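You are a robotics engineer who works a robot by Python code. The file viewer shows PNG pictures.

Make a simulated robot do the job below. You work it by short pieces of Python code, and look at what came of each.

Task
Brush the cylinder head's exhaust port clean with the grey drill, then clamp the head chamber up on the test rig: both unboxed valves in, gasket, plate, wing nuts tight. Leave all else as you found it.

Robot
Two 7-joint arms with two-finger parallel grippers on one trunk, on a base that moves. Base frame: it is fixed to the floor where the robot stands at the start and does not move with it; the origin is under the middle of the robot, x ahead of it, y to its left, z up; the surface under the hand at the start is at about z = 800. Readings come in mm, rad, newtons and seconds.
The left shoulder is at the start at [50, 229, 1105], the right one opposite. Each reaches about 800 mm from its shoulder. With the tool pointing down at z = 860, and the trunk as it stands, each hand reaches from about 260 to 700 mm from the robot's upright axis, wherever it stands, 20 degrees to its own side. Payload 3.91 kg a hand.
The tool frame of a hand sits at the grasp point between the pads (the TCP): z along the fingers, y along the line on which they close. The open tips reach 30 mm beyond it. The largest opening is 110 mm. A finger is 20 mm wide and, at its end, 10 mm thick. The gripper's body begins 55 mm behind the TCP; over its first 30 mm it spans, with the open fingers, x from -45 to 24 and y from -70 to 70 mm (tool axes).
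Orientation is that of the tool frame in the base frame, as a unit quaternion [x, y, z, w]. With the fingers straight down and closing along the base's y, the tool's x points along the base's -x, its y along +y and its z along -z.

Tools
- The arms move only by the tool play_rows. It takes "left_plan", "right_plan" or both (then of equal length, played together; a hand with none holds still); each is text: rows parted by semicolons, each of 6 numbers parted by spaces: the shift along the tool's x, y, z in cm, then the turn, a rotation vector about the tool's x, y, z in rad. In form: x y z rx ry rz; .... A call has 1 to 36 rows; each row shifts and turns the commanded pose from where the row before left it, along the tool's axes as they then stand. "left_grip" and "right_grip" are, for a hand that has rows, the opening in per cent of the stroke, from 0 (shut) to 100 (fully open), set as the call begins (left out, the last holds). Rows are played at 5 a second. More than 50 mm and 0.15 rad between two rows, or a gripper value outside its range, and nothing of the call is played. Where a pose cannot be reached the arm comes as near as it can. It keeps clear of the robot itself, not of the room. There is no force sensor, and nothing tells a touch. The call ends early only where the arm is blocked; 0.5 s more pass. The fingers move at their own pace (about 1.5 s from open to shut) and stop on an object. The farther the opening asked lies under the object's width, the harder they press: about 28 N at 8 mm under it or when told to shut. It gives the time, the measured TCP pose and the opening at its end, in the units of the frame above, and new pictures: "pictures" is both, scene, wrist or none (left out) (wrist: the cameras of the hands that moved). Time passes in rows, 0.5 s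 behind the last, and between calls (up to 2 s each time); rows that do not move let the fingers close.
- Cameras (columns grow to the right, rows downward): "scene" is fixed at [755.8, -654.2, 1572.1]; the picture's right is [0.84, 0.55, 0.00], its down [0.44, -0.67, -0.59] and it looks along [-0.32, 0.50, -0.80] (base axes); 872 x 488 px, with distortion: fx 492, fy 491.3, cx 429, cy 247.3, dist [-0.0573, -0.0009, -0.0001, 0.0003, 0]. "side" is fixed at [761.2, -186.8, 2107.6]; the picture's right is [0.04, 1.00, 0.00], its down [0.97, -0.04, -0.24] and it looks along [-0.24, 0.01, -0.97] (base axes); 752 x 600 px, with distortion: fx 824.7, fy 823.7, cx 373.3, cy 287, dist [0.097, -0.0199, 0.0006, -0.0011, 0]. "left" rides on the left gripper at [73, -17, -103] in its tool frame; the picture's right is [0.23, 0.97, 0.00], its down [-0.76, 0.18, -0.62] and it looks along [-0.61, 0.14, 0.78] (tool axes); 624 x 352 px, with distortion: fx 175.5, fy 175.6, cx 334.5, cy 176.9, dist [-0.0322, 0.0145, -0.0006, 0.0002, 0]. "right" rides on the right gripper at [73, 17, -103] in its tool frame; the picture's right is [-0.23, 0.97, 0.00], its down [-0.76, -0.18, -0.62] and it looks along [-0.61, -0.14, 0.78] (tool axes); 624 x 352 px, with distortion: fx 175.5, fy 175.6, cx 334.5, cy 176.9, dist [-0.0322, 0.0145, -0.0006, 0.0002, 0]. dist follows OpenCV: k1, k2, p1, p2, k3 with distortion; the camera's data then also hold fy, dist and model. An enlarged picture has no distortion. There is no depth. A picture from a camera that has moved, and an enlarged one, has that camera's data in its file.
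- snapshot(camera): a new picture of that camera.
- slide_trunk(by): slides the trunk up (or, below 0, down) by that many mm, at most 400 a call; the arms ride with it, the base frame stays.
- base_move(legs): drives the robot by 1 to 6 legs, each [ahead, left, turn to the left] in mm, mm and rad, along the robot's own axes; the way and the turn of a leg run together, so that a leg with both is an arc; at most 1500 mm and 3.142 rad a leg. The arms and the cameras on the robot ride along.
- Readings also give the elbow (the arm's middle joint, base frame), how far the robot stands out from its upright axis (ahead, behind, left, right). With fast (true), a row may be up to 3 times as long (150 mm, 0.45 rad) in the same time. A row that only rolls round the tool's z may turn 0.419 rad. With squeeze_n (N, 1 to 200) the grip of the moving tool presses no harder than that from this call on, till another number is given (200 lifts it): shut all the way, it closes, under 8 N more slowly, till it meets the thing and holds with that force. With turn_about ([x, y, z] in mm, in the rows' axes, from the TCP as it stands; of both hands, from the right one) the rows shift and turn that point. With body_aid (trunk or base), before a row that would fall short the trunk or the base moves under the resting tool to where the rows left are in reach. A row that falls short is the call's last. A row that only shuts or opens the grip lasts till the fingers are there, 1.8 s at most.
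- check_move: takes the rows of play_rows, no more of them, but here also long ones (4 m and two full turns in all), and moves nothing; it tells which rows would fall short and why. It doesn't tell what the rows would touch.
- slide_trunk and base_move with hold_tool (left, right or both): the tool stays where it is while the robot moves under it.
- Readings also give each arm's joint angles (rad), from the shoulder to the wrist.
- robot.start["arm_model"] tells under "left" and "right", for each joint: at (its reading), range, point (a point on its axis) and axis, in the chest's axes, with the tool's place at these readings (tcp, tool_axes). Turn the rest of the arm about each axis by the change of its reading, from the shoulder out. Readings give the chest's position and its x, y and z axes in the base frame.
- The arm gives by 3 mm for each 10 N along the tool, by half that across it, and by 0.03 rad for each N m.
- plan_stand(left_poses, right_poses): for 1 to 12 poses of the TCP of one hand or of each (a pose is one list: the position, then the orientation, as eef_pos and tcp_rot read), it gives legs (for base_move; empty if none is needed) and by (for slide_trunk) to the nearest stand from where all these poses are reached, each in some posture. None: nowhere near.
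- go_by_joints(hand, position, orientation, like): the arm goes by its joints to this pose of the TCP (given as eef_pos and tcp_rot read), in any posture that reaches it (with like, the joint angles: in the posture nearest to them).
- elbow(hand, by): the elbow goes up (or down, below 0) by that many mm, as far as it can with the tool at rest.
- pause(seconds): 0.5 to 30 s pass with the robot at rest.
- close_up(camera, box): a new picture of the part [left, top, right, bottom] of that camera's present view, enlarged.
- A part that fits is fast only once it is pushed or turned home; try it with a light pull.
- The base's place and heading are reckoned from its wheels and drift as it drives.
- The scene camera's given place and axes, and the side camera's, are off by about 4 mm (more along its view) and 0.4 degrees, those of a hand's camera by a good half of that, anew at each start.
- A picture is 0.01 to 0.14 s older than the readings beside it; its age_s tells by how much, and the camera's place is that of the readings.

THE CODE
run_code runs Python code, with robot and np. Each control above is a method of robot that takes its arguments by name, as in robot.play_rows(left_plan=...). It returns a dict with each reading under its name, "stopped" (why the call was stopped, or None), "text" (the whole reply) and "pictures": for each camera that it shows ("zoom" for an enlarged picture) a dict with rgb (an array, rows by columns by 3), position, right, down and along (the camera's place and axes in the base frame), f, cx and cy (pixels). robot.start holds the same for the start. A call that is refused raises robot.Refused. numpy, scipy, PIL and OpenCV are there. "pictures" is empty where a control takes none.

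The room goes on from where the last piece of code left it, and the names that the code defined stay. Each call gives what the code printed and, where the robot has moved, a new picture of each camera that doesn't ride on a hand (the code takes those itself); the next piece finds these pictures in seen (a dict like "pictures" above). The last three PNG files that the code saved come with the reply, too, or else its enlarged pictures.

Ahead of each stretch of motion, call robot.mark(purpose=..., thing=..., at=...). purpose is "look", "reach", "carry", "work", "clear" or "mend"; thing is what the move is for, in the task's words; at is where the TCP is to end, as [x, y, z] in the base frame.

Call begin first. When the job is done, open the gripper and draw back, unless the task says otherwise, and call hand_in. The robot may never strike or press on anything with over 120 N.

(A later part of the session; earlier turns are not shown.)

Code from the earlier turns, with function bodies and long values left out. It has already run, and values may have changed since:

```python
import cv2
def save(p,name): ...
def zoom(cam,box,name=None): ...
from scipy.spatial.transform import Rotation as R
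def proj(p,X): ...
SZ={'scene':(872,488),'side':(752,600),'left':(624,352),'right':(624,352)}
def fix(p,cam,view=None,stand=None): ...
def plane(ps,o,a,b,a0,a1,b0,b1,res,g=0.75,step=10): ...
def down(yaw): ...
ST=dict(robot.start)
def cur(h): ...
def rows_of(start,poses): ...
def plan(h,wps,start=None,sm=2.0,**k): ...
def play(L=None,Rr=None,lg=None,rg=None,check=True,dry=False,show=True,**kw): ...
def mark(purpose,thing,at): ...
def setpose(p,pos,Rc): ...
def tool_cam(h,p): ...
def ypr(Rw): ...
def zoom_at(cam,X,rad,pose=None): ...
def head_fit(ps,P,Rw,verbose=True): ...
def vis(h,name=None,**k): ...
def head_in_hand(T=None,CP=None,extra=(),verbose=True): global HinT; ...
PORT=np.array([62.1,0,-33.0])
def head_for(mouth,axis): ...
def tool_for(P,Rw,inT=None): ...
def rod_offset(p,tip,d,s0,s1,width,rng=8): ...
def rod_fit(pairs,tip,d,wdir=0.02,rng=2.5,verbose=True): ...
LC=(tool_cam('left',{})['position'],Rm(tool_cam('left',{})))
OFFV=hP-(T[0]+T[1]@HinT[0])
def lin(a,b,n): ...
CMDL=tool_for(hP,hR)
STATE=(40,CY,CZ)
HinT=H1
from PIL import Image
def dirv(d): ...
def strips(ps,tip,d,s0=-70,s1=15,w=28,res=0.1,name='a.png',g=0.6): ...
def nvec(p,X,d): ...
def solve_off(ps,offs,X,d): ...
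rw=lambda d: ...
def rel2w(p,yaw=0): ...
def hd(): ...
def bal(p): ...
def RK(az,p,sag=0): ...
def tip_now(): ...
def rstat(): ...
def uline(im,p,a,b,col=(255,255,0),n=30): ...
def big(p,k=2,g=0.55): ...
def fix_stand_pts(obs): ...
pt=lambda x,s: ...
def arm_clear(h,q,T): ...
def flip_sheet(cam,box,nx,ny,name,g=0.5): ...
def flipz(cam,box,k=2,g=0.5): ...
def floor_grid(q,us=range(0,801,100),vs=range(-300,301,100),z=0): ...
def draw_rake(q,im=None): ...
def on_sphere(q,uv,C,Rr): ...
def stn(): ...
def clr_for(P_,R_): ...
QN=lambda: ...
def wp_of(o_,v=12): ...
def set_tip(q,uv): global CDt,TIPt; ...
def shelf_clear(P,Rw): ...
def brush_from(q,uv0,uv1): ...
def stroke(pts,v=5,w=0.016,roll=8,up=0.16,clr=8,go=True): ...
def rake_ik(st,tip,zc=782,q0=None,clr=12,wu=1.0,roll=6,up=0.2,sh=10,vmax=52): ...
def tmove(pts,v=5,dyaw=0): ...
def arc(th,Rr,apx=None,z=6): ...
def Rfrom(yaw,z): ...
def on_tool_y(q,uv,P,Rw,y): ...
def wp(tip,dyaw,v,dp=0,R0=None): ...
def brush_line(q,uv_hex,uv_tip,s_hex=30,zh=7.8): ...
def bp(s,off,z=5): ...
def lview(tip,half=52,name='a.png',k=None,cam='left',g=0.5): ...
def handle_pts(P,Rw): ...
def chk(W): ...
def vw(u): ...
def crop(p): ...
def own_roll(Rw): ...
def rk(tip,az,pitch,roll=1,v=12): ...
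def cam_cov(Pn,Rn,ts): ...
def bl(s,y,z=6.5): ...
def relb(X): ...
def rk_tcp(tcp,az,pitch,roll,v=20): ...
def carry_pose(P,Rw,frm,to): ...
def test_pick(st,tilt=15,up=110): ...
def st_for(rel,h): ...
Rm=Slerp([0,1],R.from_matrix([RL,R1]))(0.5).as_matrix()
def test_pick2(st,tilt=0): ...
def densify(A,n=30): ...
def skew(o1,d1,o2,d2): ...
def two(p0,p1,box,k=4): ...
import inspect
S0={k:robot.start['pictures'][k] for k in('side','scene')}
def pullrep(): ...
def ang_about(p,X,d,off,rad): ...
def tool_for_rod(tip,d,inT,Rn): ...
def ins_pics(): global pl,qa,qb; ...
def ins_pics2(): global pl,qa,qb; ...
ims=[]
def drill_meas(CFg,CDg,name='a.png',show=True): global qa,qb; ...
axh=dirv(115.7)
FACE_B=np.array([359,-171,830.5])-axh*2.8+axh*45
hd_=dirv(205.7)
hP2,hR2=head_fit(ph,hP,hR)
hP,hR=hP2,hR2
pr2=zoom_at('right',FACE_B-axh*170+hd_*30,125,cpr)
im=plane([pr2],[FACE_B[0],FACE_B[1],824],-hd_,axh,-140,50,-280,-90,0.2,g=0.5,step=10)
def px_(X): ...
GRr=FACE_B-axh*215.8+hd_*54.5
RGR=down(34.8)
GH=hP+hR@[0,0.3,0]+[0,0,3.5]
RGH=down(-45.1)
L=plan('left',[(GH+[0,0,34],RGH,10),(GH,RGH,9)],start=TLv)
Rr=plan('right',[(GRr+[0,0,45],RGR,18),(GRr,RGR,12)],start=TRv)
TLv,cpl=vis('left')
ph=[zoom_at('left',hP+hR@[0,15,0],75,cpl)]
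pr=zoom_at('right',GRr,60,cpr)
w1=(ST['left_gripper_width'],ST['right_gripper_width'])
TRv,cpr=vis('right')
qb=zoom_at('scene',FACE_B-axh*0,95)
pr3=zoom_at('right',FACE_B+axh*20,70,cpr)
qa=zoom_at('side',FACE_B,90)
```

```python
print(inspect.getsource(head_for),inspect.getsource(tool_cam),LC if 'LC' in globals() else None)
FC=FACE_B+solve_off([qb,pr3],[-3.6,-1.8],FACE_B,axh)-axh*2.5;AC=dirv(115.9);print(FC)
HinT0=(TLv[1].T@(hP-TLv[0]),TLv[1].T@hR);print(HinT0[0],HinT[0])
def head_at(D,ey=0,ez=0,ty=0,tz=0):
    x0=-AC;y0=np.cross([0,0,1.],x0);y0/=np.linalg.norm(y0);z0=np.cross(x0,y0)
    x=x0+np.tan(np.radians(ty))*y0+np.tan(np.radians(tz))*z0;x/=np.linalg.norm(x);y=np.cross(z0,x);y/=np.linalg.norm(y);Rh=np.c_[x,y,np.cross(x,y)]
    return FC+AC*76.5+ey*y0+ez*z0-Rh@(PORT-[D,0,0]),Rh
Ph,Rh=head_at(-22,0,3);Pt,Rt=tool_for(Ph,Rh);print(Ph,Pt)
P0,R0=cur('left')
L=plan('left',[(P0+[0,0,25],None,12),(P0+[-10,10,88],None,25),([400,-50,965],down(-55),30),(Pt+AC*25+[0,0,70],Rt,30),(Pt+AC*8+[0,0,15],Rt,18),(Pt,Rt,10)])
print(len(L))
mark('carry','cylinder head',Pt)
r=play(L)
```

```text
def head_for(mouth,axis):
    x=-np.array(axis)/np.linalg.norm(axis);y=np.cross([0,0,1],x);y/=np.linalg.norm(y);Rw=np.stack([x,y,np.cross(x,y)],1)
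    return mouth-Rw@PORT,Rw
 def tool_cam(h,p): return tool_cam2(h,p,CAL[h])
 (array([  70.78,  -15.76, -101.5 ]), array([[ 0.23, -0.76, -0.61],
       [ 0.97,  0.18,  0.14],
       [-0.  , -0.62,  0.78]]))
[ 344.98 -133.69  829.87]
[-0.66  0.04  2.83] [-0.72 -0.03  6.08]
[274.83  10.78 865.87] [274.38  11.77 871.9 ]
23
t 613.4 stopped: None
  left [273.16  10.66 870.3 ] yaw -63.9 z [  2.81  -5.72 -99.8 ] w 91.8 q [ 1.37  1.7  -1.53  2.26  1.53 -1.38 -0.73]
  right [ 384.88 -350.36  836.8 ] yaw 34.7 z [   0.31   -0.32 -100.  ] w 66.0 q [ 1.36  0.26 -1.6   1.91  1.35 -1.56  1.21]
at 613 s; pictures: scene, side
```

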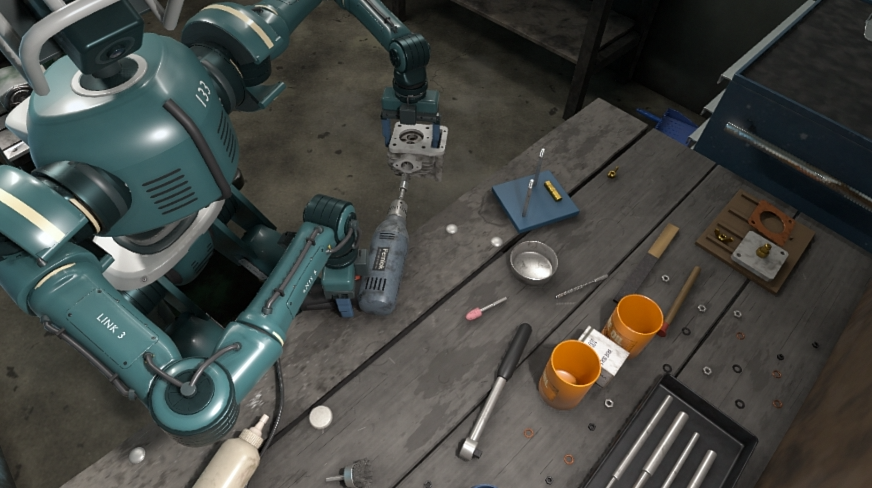

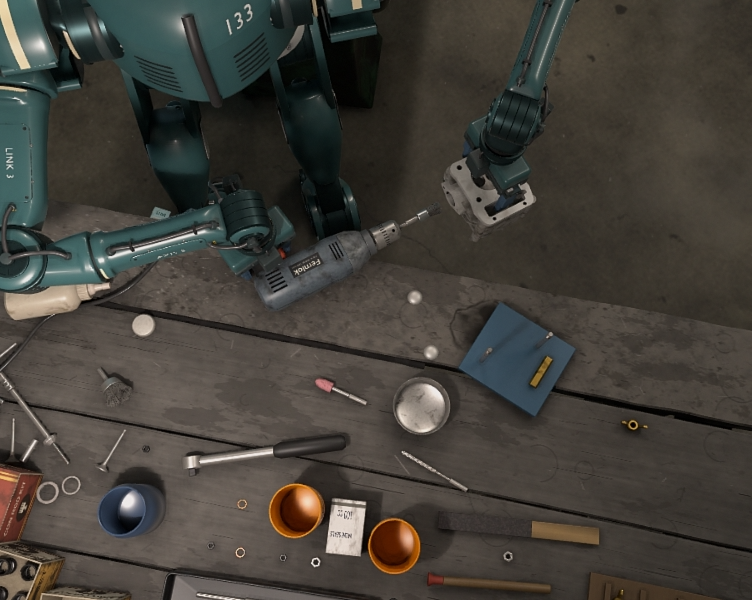

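```python
HinT_old=HinT
HinT=HinT0
HinT,zl=head_in_hand();print(HinT[0],np.degrees(R.from_matrix(HinT[1]@np.diag([-1,1,-1])).as_rotvec()))
TRv,CR=vis('right')
def head_w(verbose=True):
    global OFFV,hP,hR
    T=cur('left');P=T[0]+T[1]@HinT[0];Rw=T[1]@HinT[1]
    a=zoom_at('side',P+Rw@[0,15,0],72);b=zoom_at('scene',P+Rw@[0,15,0],72)
    hP,hR=head_fit([a,b],P,Rw,False);OFFV=hP-P
    if verbose: print('head',hP,ypr(hR),'vs reading',OFFV,np.degrees(R.from_matrix(hR@Rw.T).as_rotvec()))
head_w()
qa=zoom_at('side',FC+AC*20,95);qb=zoom_at('scene',FC+AC*20,80);pr3=zoom_at('right',FC+AC*45,60,CR)
segs=[(-58,-50,42.5),(-42,-33,36.8),(-20,-8,33.7)]
F2,A2=rod_fit([(qa,segs),(qb,[(-40,-32,36.8),(-19,-9,33.7)]),(pr3,[(-19,-9,33.7)])],FC,AC,wdir=0.004);print(F2,A2,np.degrees(np.arctan2(A2[1],A2[0])))
strips([qa,qb,pr3],F2,A2,-50,120,22,0.14,'a.png')
ims=[zoom_at('scene',hP+hR@PORT,24),zoom_at('right',hP+hR@PORT,22,CR)]
Image.fromarray(np.hstack([plane([p],hP+hR@PORT,-hR[:,2],hR[:,1],-20,20,-20,20,0.07,g=0.45,step=0) for p in ims])).save('b.png')
```

```text
in-hand change [ 0.2  -0.05  0.24] [ 0.04 -0.03  0.04] 5
[-0.46 -0.02  3.07] [ 0.07 -0.02 -0.1 ]
right inliers 24 of 25 med 0.11 dpos [-0.5   0.03 -0.19] drot mrad [-0.63 -0.75  0.79]
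 tool by vision [ 384.49 -351.09  837.68] reading [ 384.88 -350.36  836.8 ] z [   0.31   -0.17 -100.  ]
head [274.22  11.22 867.95] [-63.88  -1.68   3.38] vs reading [0.78 1.15 0.68] [-0.05 -0.13 -0.06]
  seg -54.0 off 1.05 w 42.10 [-0.87 -0.42  0.26]
  seg -37.5 off 1.03 w 36.65 [-0.87 -0.42  0.26]
  seg -14.0 off 0.25 w 33.20 [-0.87 -0.42  0.26]
  seg -36.0 off 1.00 w 36.60 [-0.88 -0.43  0.19]
  seg -14.0 off 1.70 w 33.60 [-0.88 -0.43  0.19]
  seg -14.0 off 1.60 w 33.50 [-0.58 -0.28 -0.77]
  resid [-0.04 -0.05  0.67  0.07 -0.67  0.05  0.05 -0.02]
[ 343.87 -134.23  828.76] [-0.43  0.9  -0.  ] 115.7849269495618
Traceback (most recent call last):
  File "code313", line 16, in <module>
    ims=[zoom_at('scene',hP+hR@PORT,24),zoom_at('right',hP+hR@PORT,22,CR)]
                                        ~~~~~~~^^^^^^^^^^^^^^^^^^^^^^^^^^
  File "code29", line 19, in zoom_at
    z=zoom(cam,bx);return setpose(z,p['position'],Rm(p))
  File "code1", line 13, in zoom
    r=robot.close_up(camera=cam,box=box)
Refused: 711 is not a number from 0 to 624
at 613 s; pictures: a.png
```

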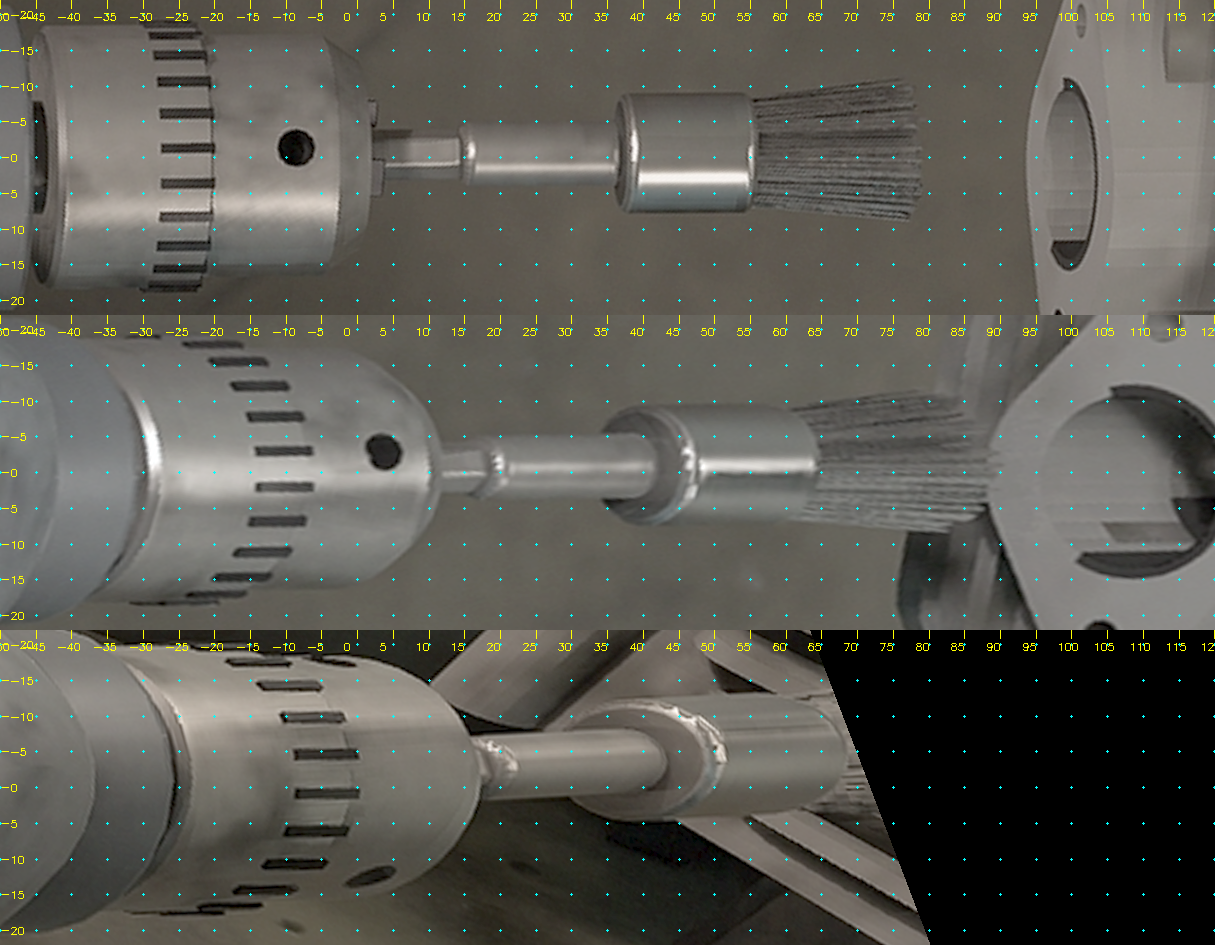

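```python
p=zoom_at('scene',hP+hR@PORT,24)
base_port=plane([p],hP+hR@PORT,-hR[:,2],hR[:,1],-20,20,-20,20,0.05,g=0.5,step=0)
Image.fromarray(base_port).save('b.png')
pr4=zoom_at('right',FC+AC*0,75,CR)
strips([pr4],F2,A2,-110,70,40,0.14,'a.png',g=0.5)
for s0,s1,w in[(-58,-50,42.5),(-42,-33,36.8),(-20,-8,33.7),(18,32,8.8),(40,52,17)]:
    print(s0,s1,[np.round(rod_offset(p_,F2,A2,s0,s1,w,rg_)[:2],2) for p_,rg_ in((pr4,6),(qa,3))])
```

```text
-58 -50 [array([-1.17, 42.65]), array([ 0.05, 42.2 ])]
-42 -33 [array([-1.1, 37. ]), array([ 0.05, 36.7 ])]
-20 -8 [array([-0.35, 33.2 ]), array([-0.7, 33.2])]
18 32 [array([-3.08,  8.95]), array([-0.6,  8.3])]
40 52 [array([-0.15, 16.5 ]), array([-0.67, 16.85])]
at 613 s; pictures: b.png, a.png
```

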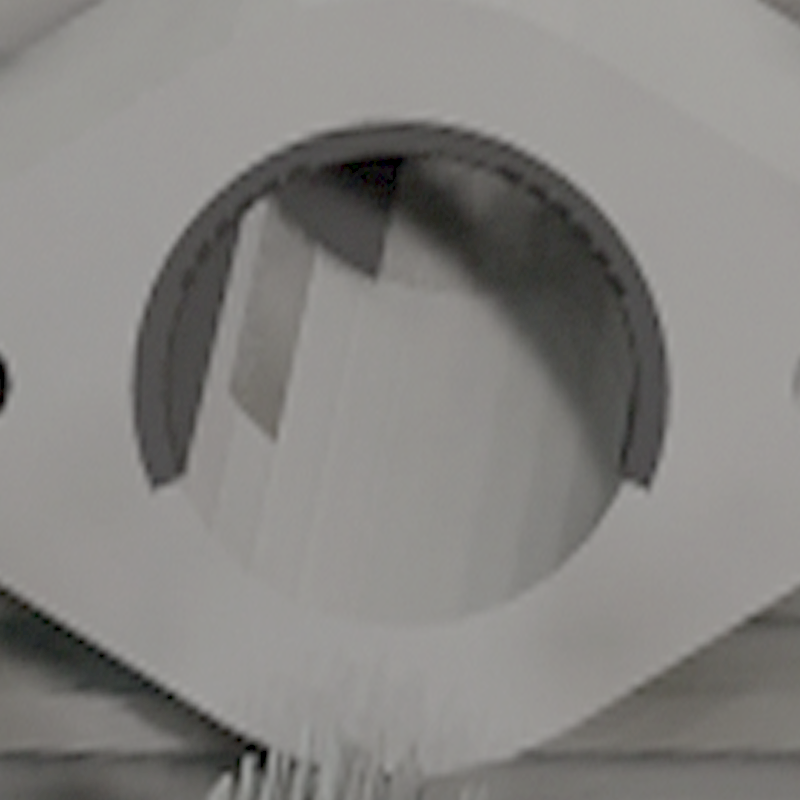

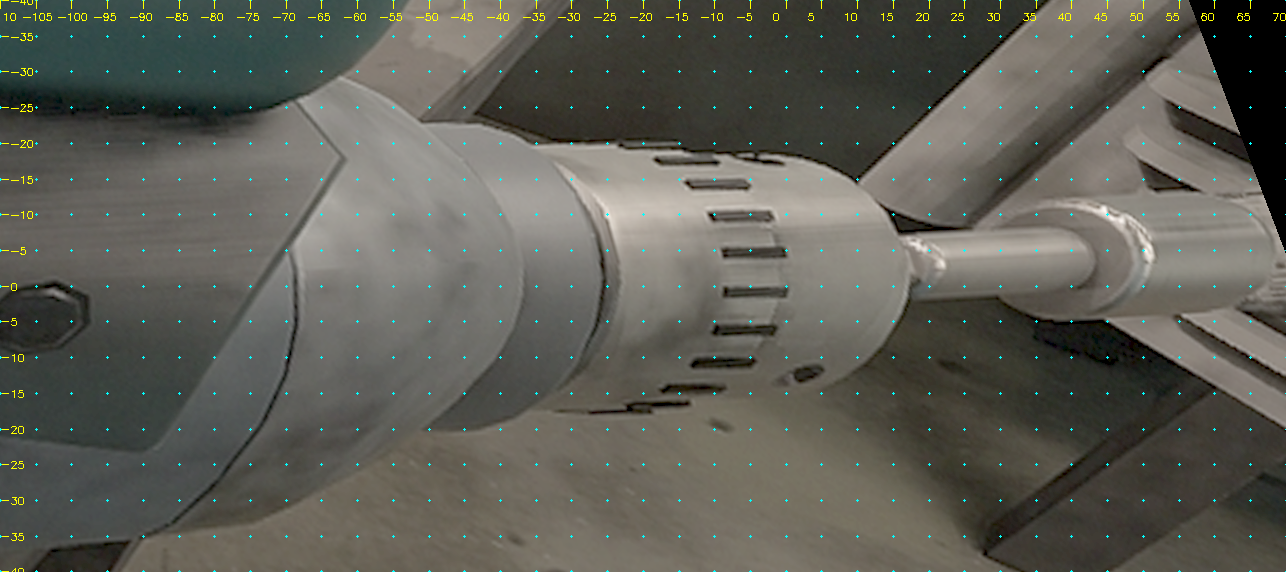

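```python
FC=F2+solve_off([qa,pr4],[-0.2,-1.25],F2,A2);AC=A2/np.linalg.norm(A2);print(FC,AC)
x0=-AC;y0=np.cross([0,0,1.],x0);y0/=np.linalg.norm(y0);z0=np.cross(x0,y0)
to=solve_off([qa,pr4],[-0.8,-4.7],F2+A2*76,A2);ty_,tz_=to@y0,to@z0;print('tip offset',ty_,tz_)
def tool_p(p):
    P,Rw=head_at(*p);return tool_for(P-OFFV,Rw)
def state_now():
    T=cur('left');P=T[0]+T[1]@HinT[0]+OFFV;Rw=T[1]@HinT[1];x=Rw[:,0];m=P+Rw@PORT;tip=FC+AC*76.5
    D=(m-tip)@x0/(x@x0);c=m-x*D-tip
    return np.array([D,c@y0,c@z0,np.degrees(np.arctan2(x@y0,x@x0)),np.degrees(np.arctan2(x@z0,x@x0))])
def hgo(pts,start=None,rg=None,show=False):
    # pts: one state per row
    global CMDL,STATE
    poses=[tool_p(p) for p in pts];L=rows_of(start or CMDL,poses);CMDL=poses[-1];STATE=tuple(pts[-1])
    mark('work','exhaust port',CMDL[0])
    r=play(L,[np.zeros(6)]*len(L) if rg is not None else None,rg=rg,check=False,show=show);print('t',r['clock'],'state',state_now().round(1),'asked',np.round(STATE,1),'w',ST['right_gripper_width']);return r
s=tuple(state_now());print(s)
pts=lin(s,(-4,ty_,tz_,0,0),5)
r=hgo(pts,start=cur('left'))
head_w()
qa=zoom_at('side',FC+AC*60,45);qb=zoom_at('scene',FC+AC*60,45)
strips([qa,qb],FC,AC,20,110,22,0.09,'a.png');print(state_now())
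```

```text
[ 344.35 -133.99  829.95] [-0.43  0.9  -0.  ]
tip offset 2.0447897924237015 4.4197517607239565
(np.float64(-20.70892894571458), np.float64(0.5685667163445438), np.float64(10.438761345534799), np.float64(0.40016984320821514), np.float64(3.6318822257039685))
t 614.6 state [-3.7  2.9  4.7 -0.4 -0. ] asked [-4.   2.   4.4  0.   0. ] w 66.0
head [284.25  -4.61 868.07] [-64.53  -0.59   0.23] vs reading [-0.2   1.01  1.24] [-0.35 -0.27  0.05]
[-4.03  1.94  5.22 -0.36 -0.02]
at 615 s; pictures: scene, side, a.png
```

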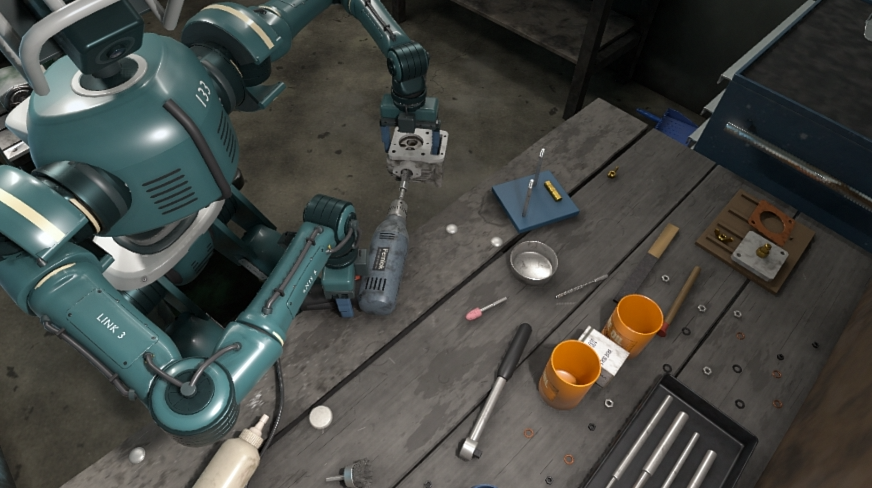

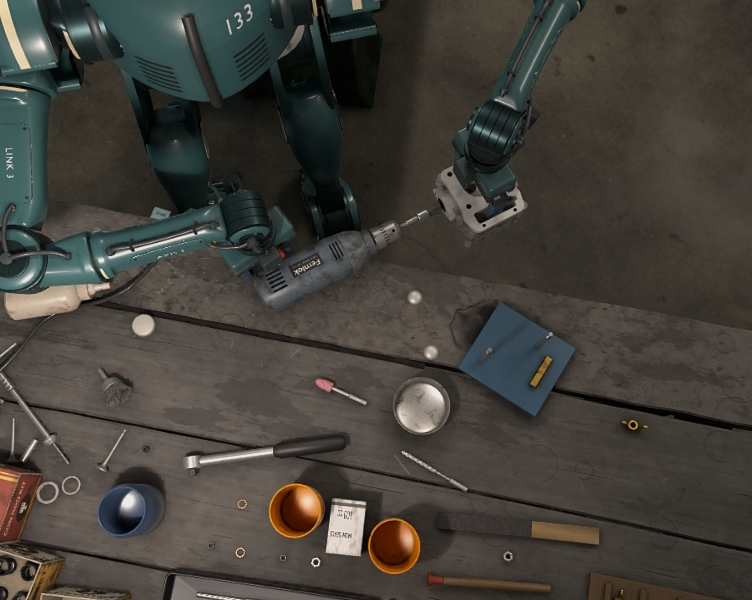

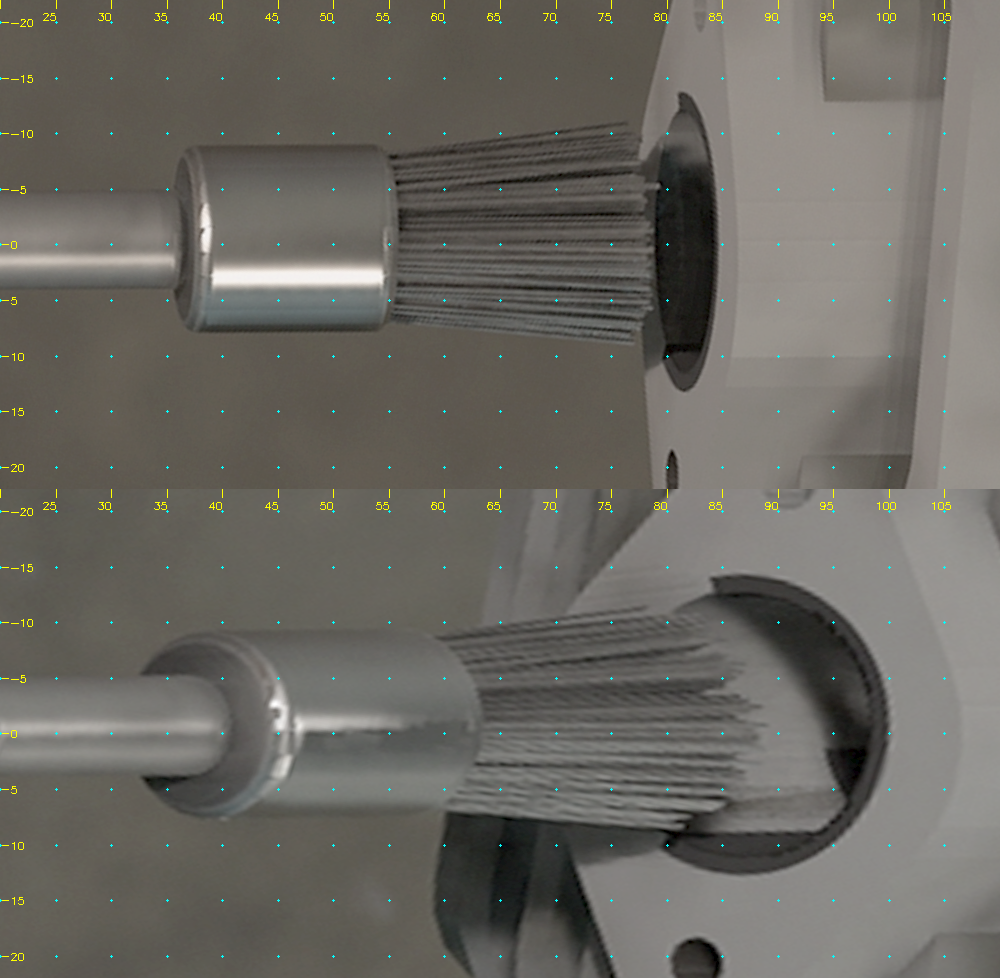

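```python
s=tuple(state_now())
pts=lin(s,(12,2.2,4.2,0,0),3)+lin((12,2.2,4.2,0,0),(38,0,0,0,0),5)
r=hgo(pts,start=cur('left'))
def jaw_pics(name='a.png'):
    global qa,qb,pr4,hP,hR
    qa=zoom_at('side',FC+AC*15,42);qb=zoom_at('scene',FC+AC*20,42);pr4=zoom_at('right',FC+AC*25,36,CR)
    strips([qa,qb,pr4],FC,AC,-30,75,21,0.11,name,g=0.55)
jaw_pics()
HinT2,zl=head_in_hand()
```

```text
t 616.6 state [35.9  1.3  1.3  0.1  0.2] asked [38.  0.  0.  0.  0.] w 66.0
in-hand change [-0.02 -0.01  0.01] [ 0.01  0.03 -0.01] 5
at 617 s; pictures: scene, side, a.png
```

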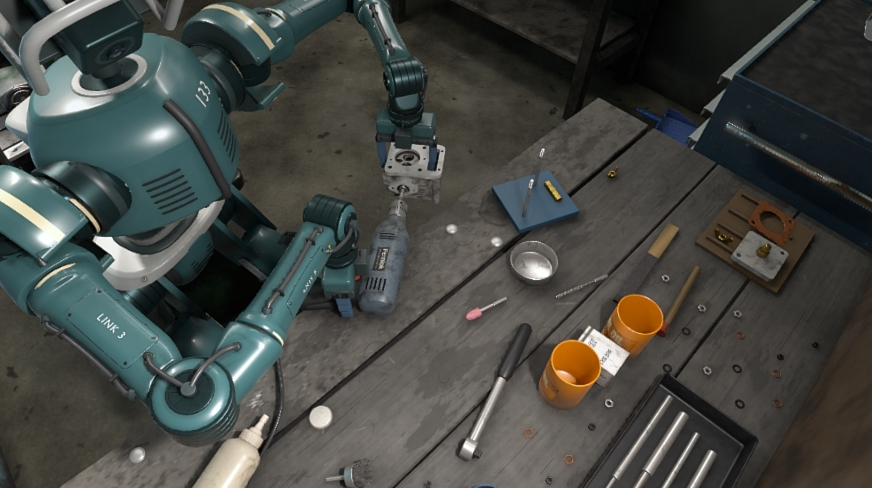

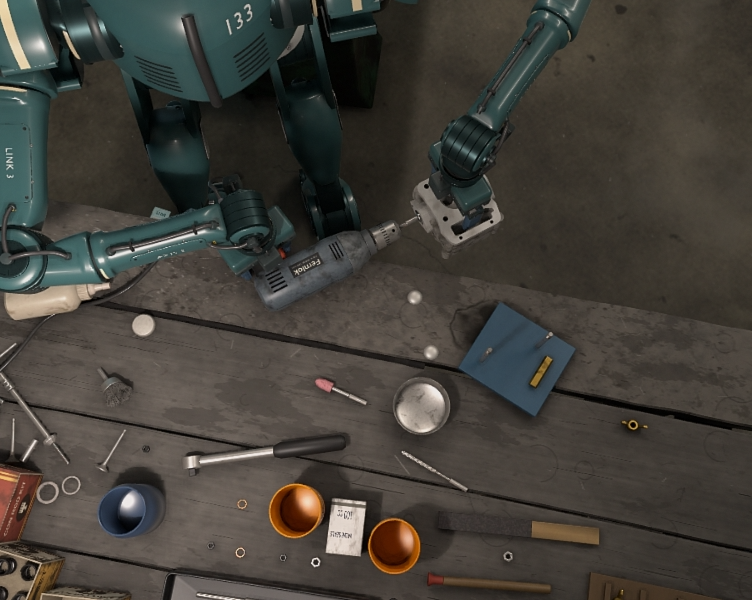

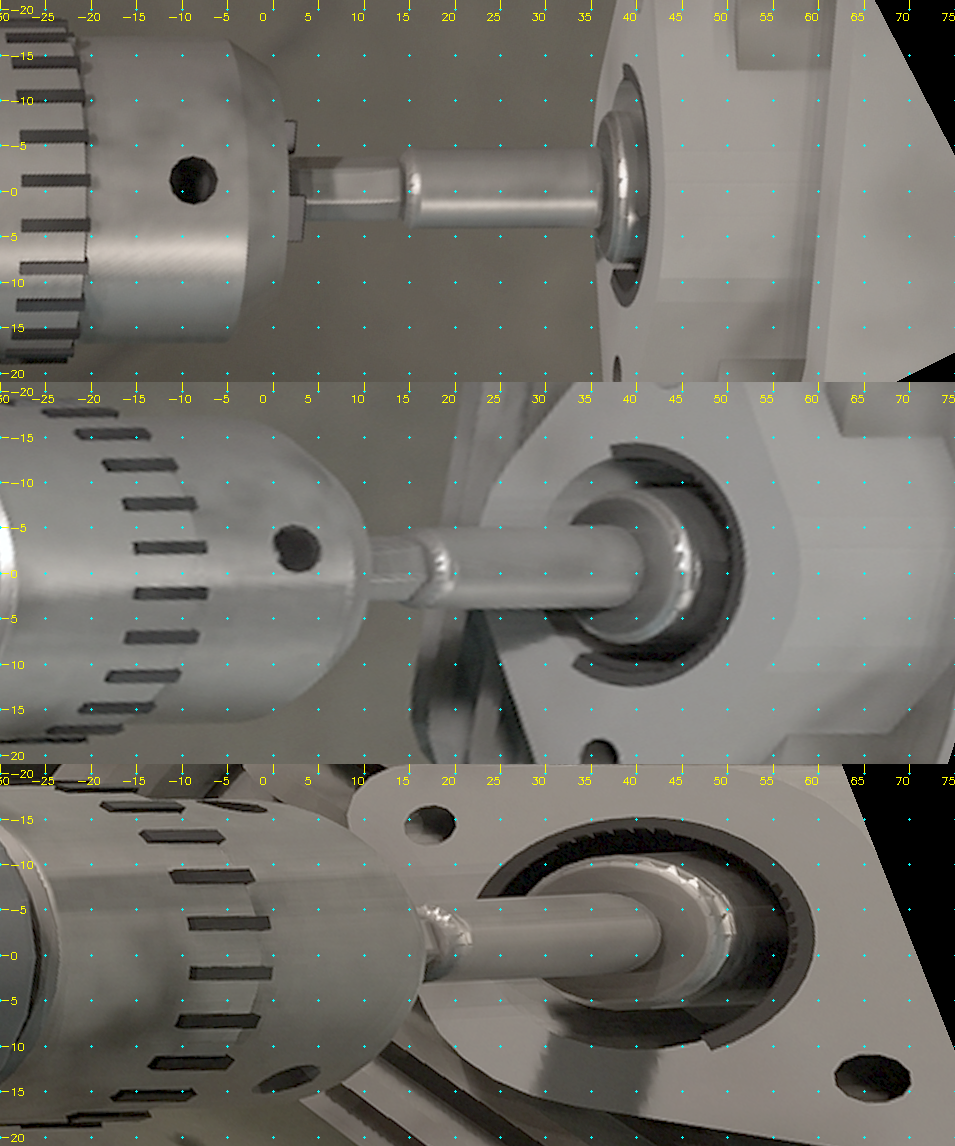

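```python
def set_state(s):
    # tie the commanded pose to the state that the pictures show
    global CMDL,STATE
    STATE=tuple(s);CMDL=tool_p(STATE)
def wall(D,th,e,tau):
    u=np.array([np.sin(np.radians(th)),-np.cos(np.radians(th))]);return (D,-e*u[0],-e*u[1],tau*u[0],tau*u[1])
QB={}
def quick_boxes():
    for cam,X,rad,pose in(('side',FC+AC*15,42,None),('scene',FC+AC*20,42,None),('right',FC+AC*25,36,CR)):
        p=fix(robot.snapshot(camera=cam)['pictures'][cam],cam) if cam=='right' else fix(S0[cam],cam)
        if pose is not None:p=setpose(p,*pose)
        uv=proj(p,[X+rad*np.array(d) for d in(p['right'],-p['right'],p['down'],-p['down'])]);W_,H_=SZ[cam]
        QB[cam]=([int(max(0,uv[:,0].min())),int(max(0,uv[:,1].min())),int(min(W_,uv[:,0].max()+1)),int(min(H_,uv[:,1].max()+1))],p['position'],Rm(p))
quick_boxes()
def qz(cam): return setpose(zoom(cam,QB[cam][0]),*QB[cam][1:])
def jstrips(ps,name='a.png',cols=1):
    ims=[plane([p],FC,nvec(p,FC,AC),AC,-21,21,-20,65,0.14,g=0.55,step=5) for p in ps]
    ims+=[np.zeros_like(ims[0])]*(-len(ims)%cols)
    Image.fromarray(np.vstack([np.hstack(ims[i:i+cols]) for i in range(0,len(ims),cols)])).save(name)
set_state((37.5,0.5,1.9,0,0))
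C0=(38,0,0,0,0)
w=wall(38,90,6.5,2)
r=hgo(lin(STATE,C0,2)+[C0]+lin(C0,w,2)+[w]*4,rg=0)
p1=[qz('side'),qz('right')]
r=hgo(lin(w,C0,2),rg=0)
r=play(None,[np.zeros(6)],rg=65,check=False,show=False);print(r['clock'])
p2=[qz('side'),qz('right'),qz('scene')]
jstrips([p1[0],p2[0],p1[1],p2[1],p2[2]],'a.png',2)
```

```text
t 619.0 state [36.8 -6.5 -0.3  2.3  0. ] asked [38.  -6.5  0.   2.  -0. ] w 57.4
t 620.1 state [37.4 -2.4 -1.5  0.3 -0.1] asked [38.  0.  0.  0.  0.] w 57.4
621.0
at 622 s; pictures: scene, side, a.png
```

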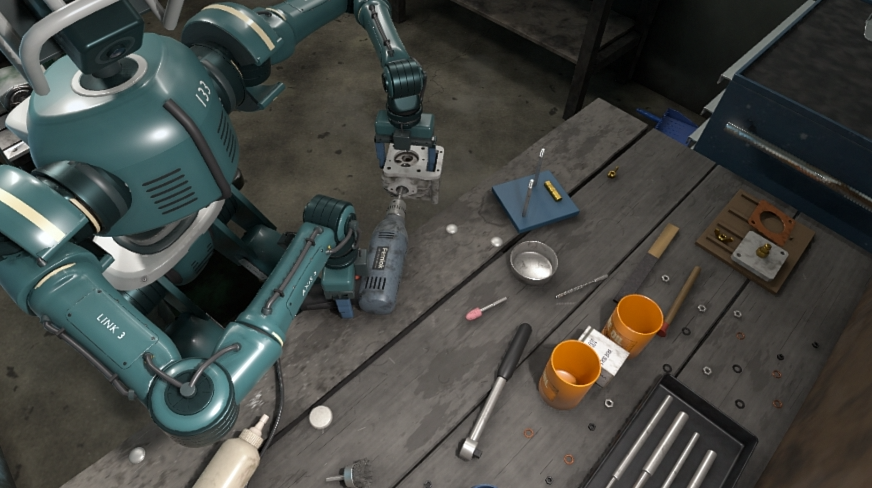

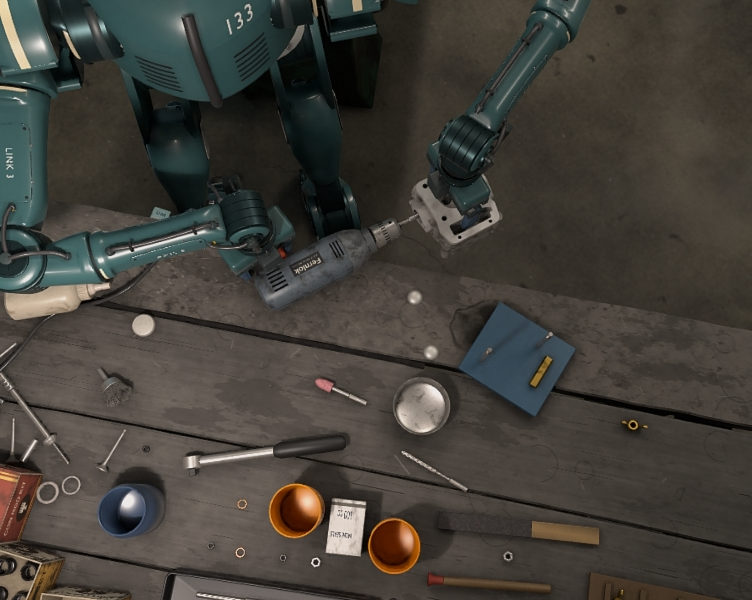

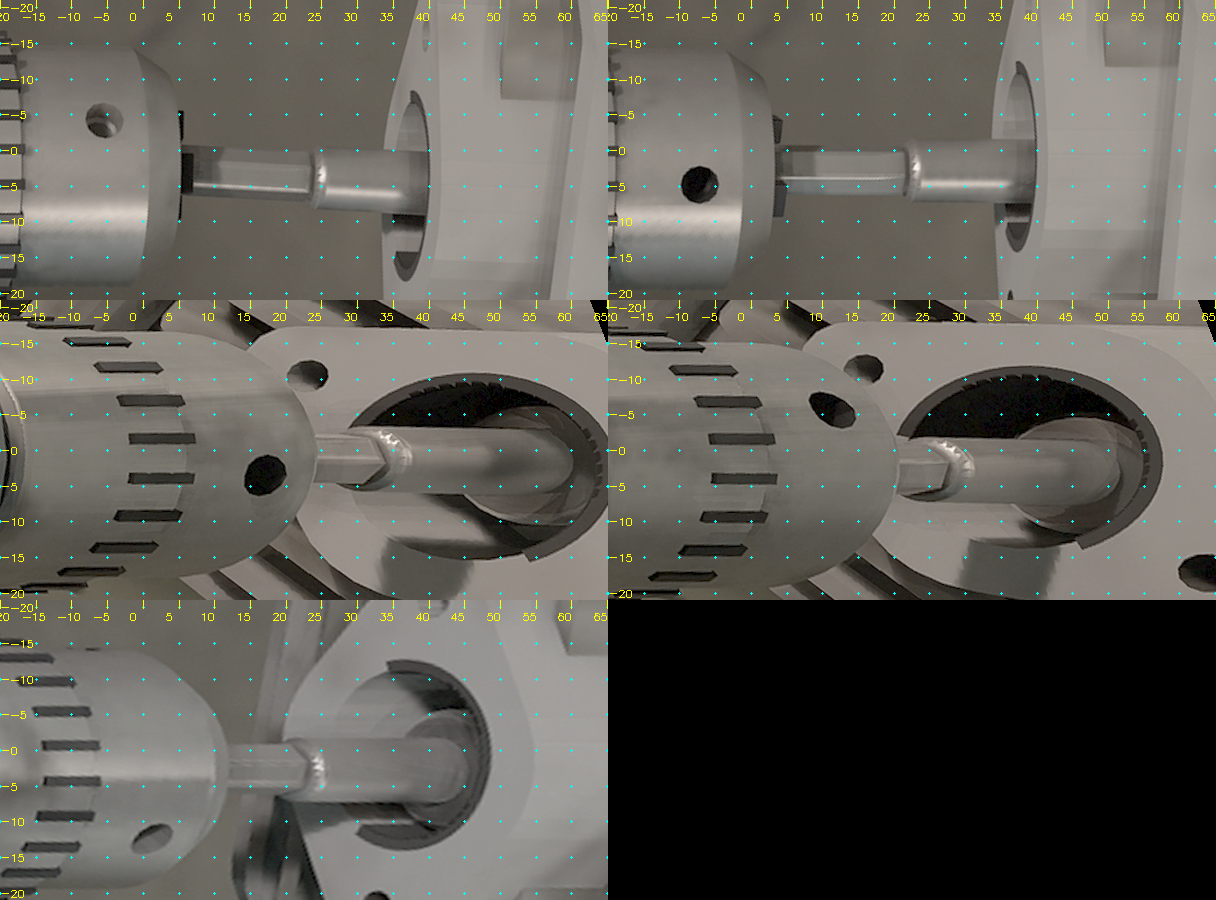

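```python
FS=FC.copy()   # strips keep this origin
def jstrips(ps,name='a.png',cols=1):
    ims=[plane([p],FS,nvec(p,FS,AC),AC,-21,21,-20,65,0.14,g=0.55,step=5) for p in ps]
    ims+=[np.zeros_like(ims[0])]*(-len(ims)%cols)
    Image.fromarray(np.vstack([np.hstack(ims[i:i+cols]) for i in range(0,len(ims),cols)])).save(name)
FC=FS+AC*3.5-y0*2.0
set_state((39.0+3.5,1.2,-0.6,0,0))
C0=(42,0,0,0,0);SEAT=(51,0,0,0,0)
r=hgo([C0,C0]+lin(C0,SEAT,5)+[SEAT]*2,rg=0)
p1=[qz('side'),qz('right')]
r=hgo(lin(SEAT,(44,0,0,0,0),2),rg=65)
p2=[qz('side'),qz('right'),qz('scene')]
jstrips([p1[0],p2[0],p1[1],p2[1],p2[2]],'a.png',2)
HinT2,zl=head_in_hand()
```

```text
t 623.6 state [45.5  0.4 -0.3  0.7 -0.5] asked [51  0  0  0  0] w 57.5
t 625.0 state [41.9  0.2 -0.5  0.3 -0.1] asked [44.  0.  0.  0.  0.] w 64.6
in-hand change [-0.02 -0.01  0.01] [ 0.01  0.03 -0.01] 5
at 626 s; pictures: scene, side, a.png
```

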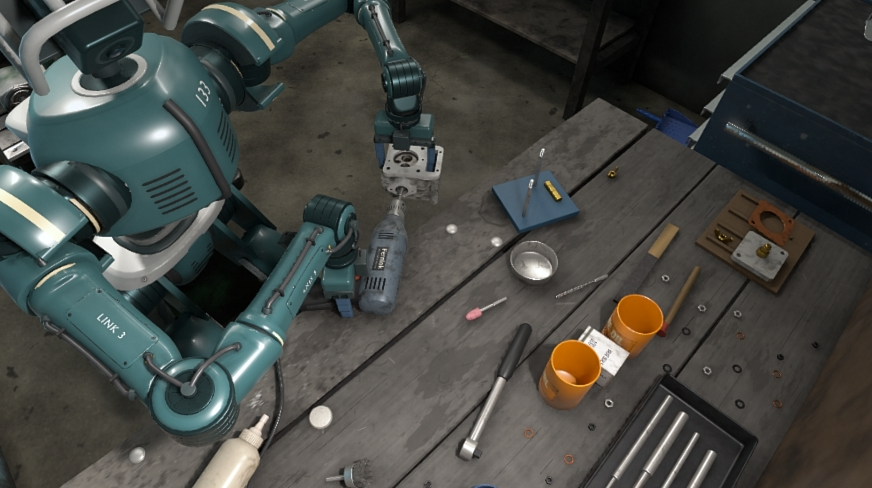

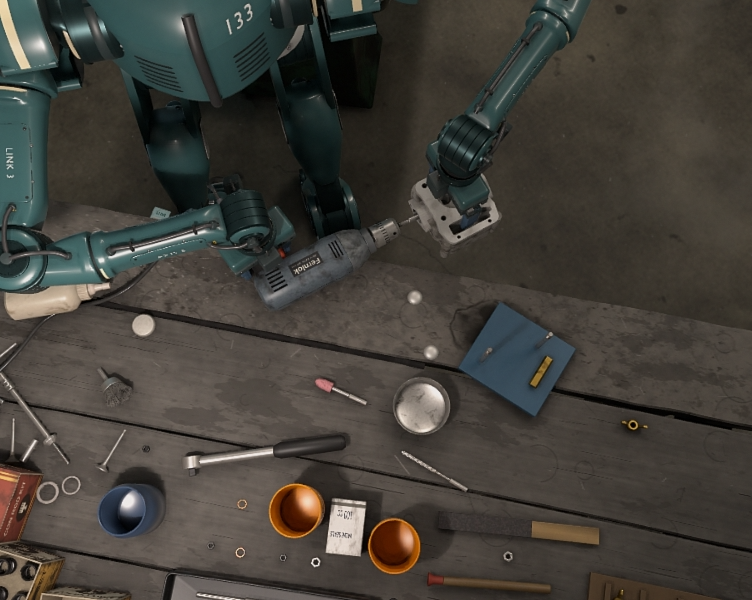

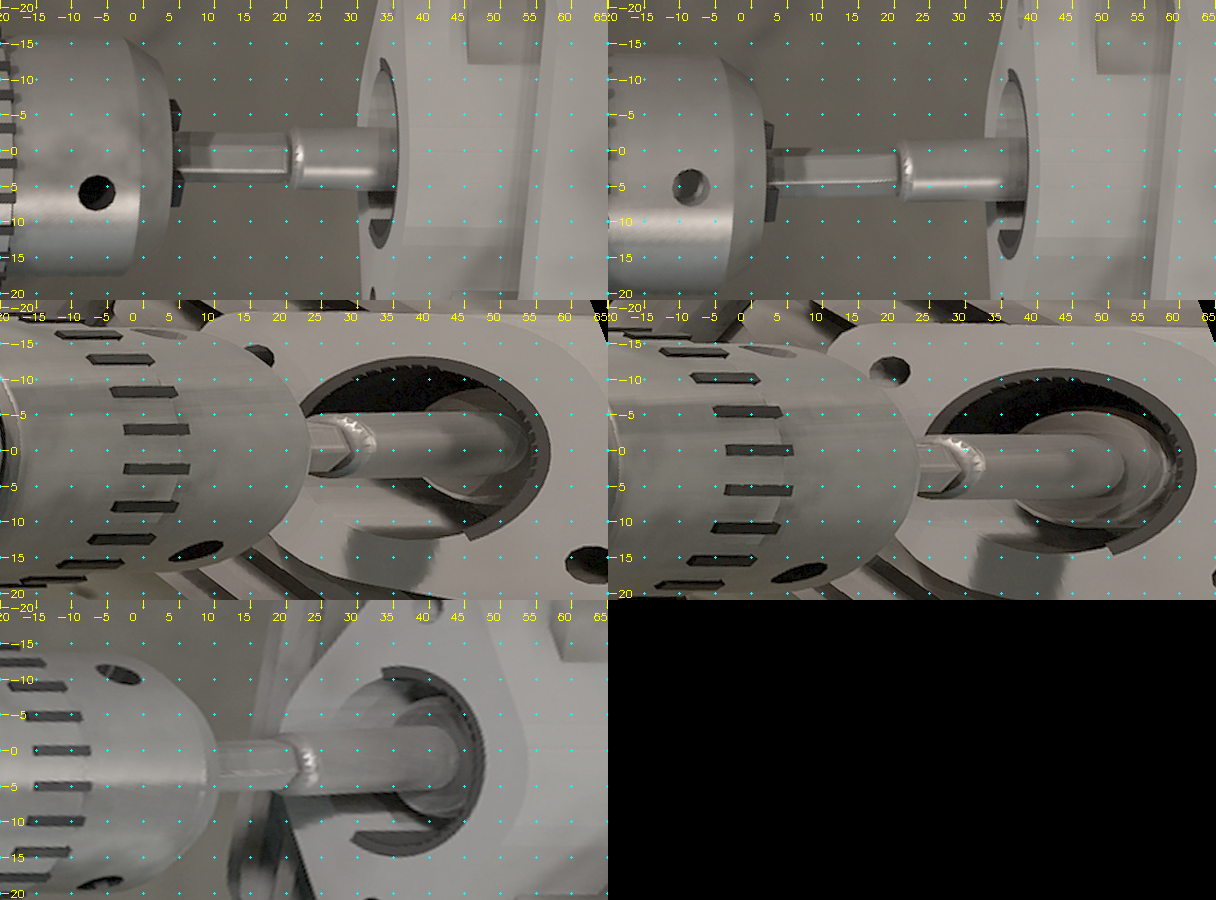

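```python
C0=(44,0,0,0,0);SEAT=(57,0,0,0,0)
r=hgo([C0,C0]+lin(C0,SEAT,5)+[SEAT]*2,rg=0)
p1=[qz('side'),qz('right')]
r=hgo(lin(SEAT,(44,0,0,0,0),3),rg=65)
p2=[qz('side'),qz('right')]
jstrips([p1[0],p2[0],p1[1],p2[1]],'a.png',2)
HinT2,zl=head_in_hand()
```

```text
t 627.7 state [51.2  0.1  0.9  0.7 -0.9] asked [57  0  0  0  0] w 57.4
t 629.1 state [41.6 -0.1  0.6  0.3  0.1] asked [44.  0.  0.  0.  0.] w 64.9
in-hand change [ 0.81 -0.02  0.41] [0.   0.26 0.03] 7
at 630 s; pictures: scene, side, a.png
```

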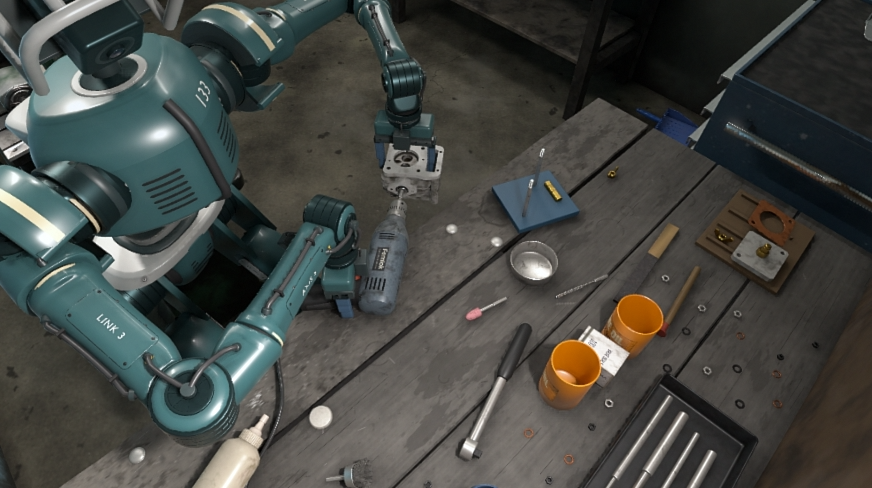

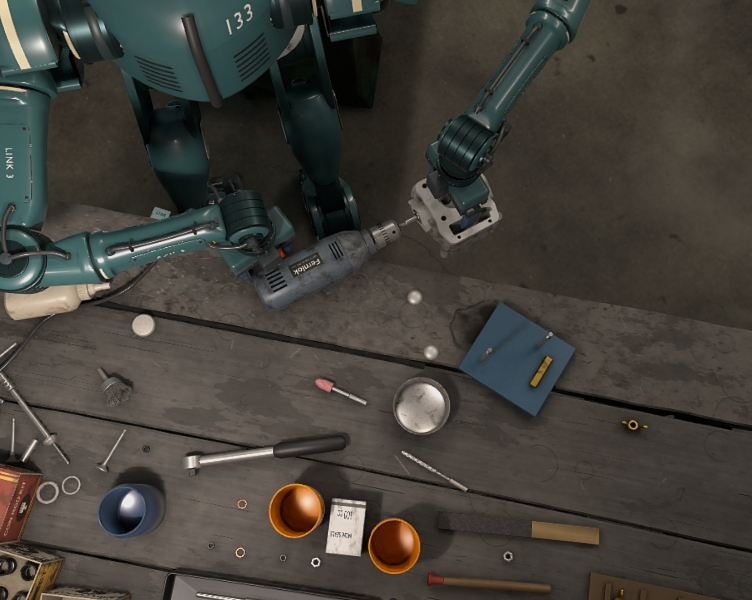

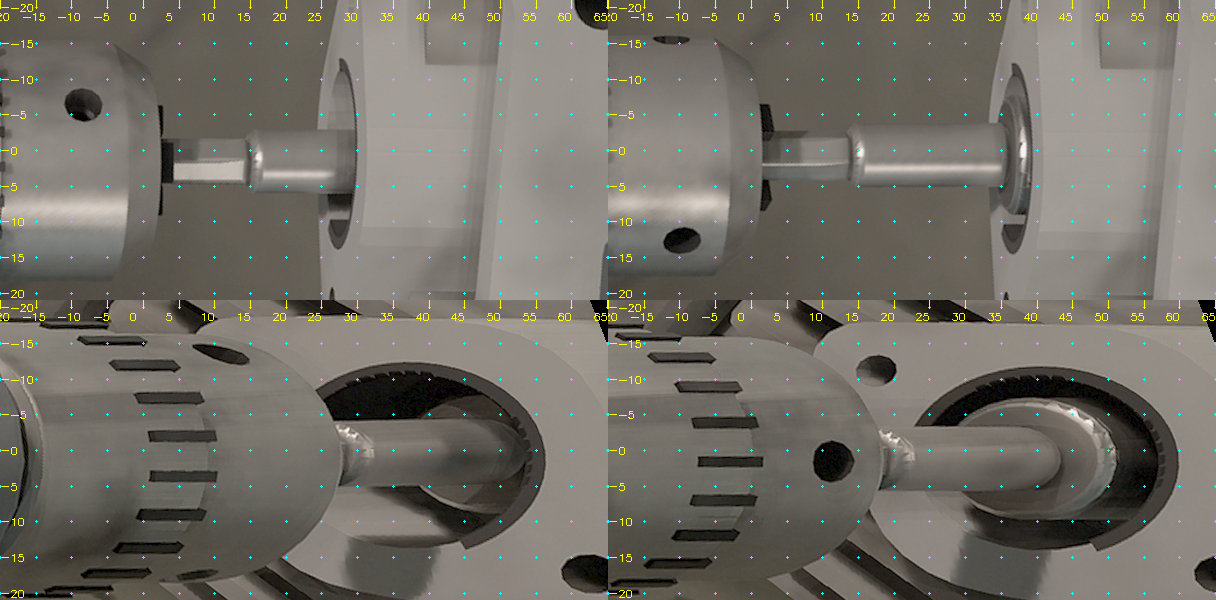

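```python
FC=FS+AC*2.5-y0*1.2
set_state((42.3,0.2,-0.2,0,0))
C0=(29,0,0,0,0);w=wall(29,90,5.8,1.0)
r=hgo(lin(STATE,C0,3)+lin(C0,w,2)+[w]*3,rg=0)
p1=[qz('side'),qz('right')]
r=hgo(lin(w,C0,2),rg=65)
p2=[qz('side'),qz('right'),qz('scene')]
jstrips([p1[0],p2[0],p1[1],p2[1],p2[2]],'a.png',2)
```

```text
t 631.6 state [28.6 -6.9  0.6  1.  -0. ] asked [29.  -5.8  0.   1.  -0. ] w 57.4
t 632.9 state [28.2 -0.4  0.2  0.6  0. ] asked [29.  0.  0.  0.  0.] w 65.8
at 634 s; pictures: scene, side, a.png
```

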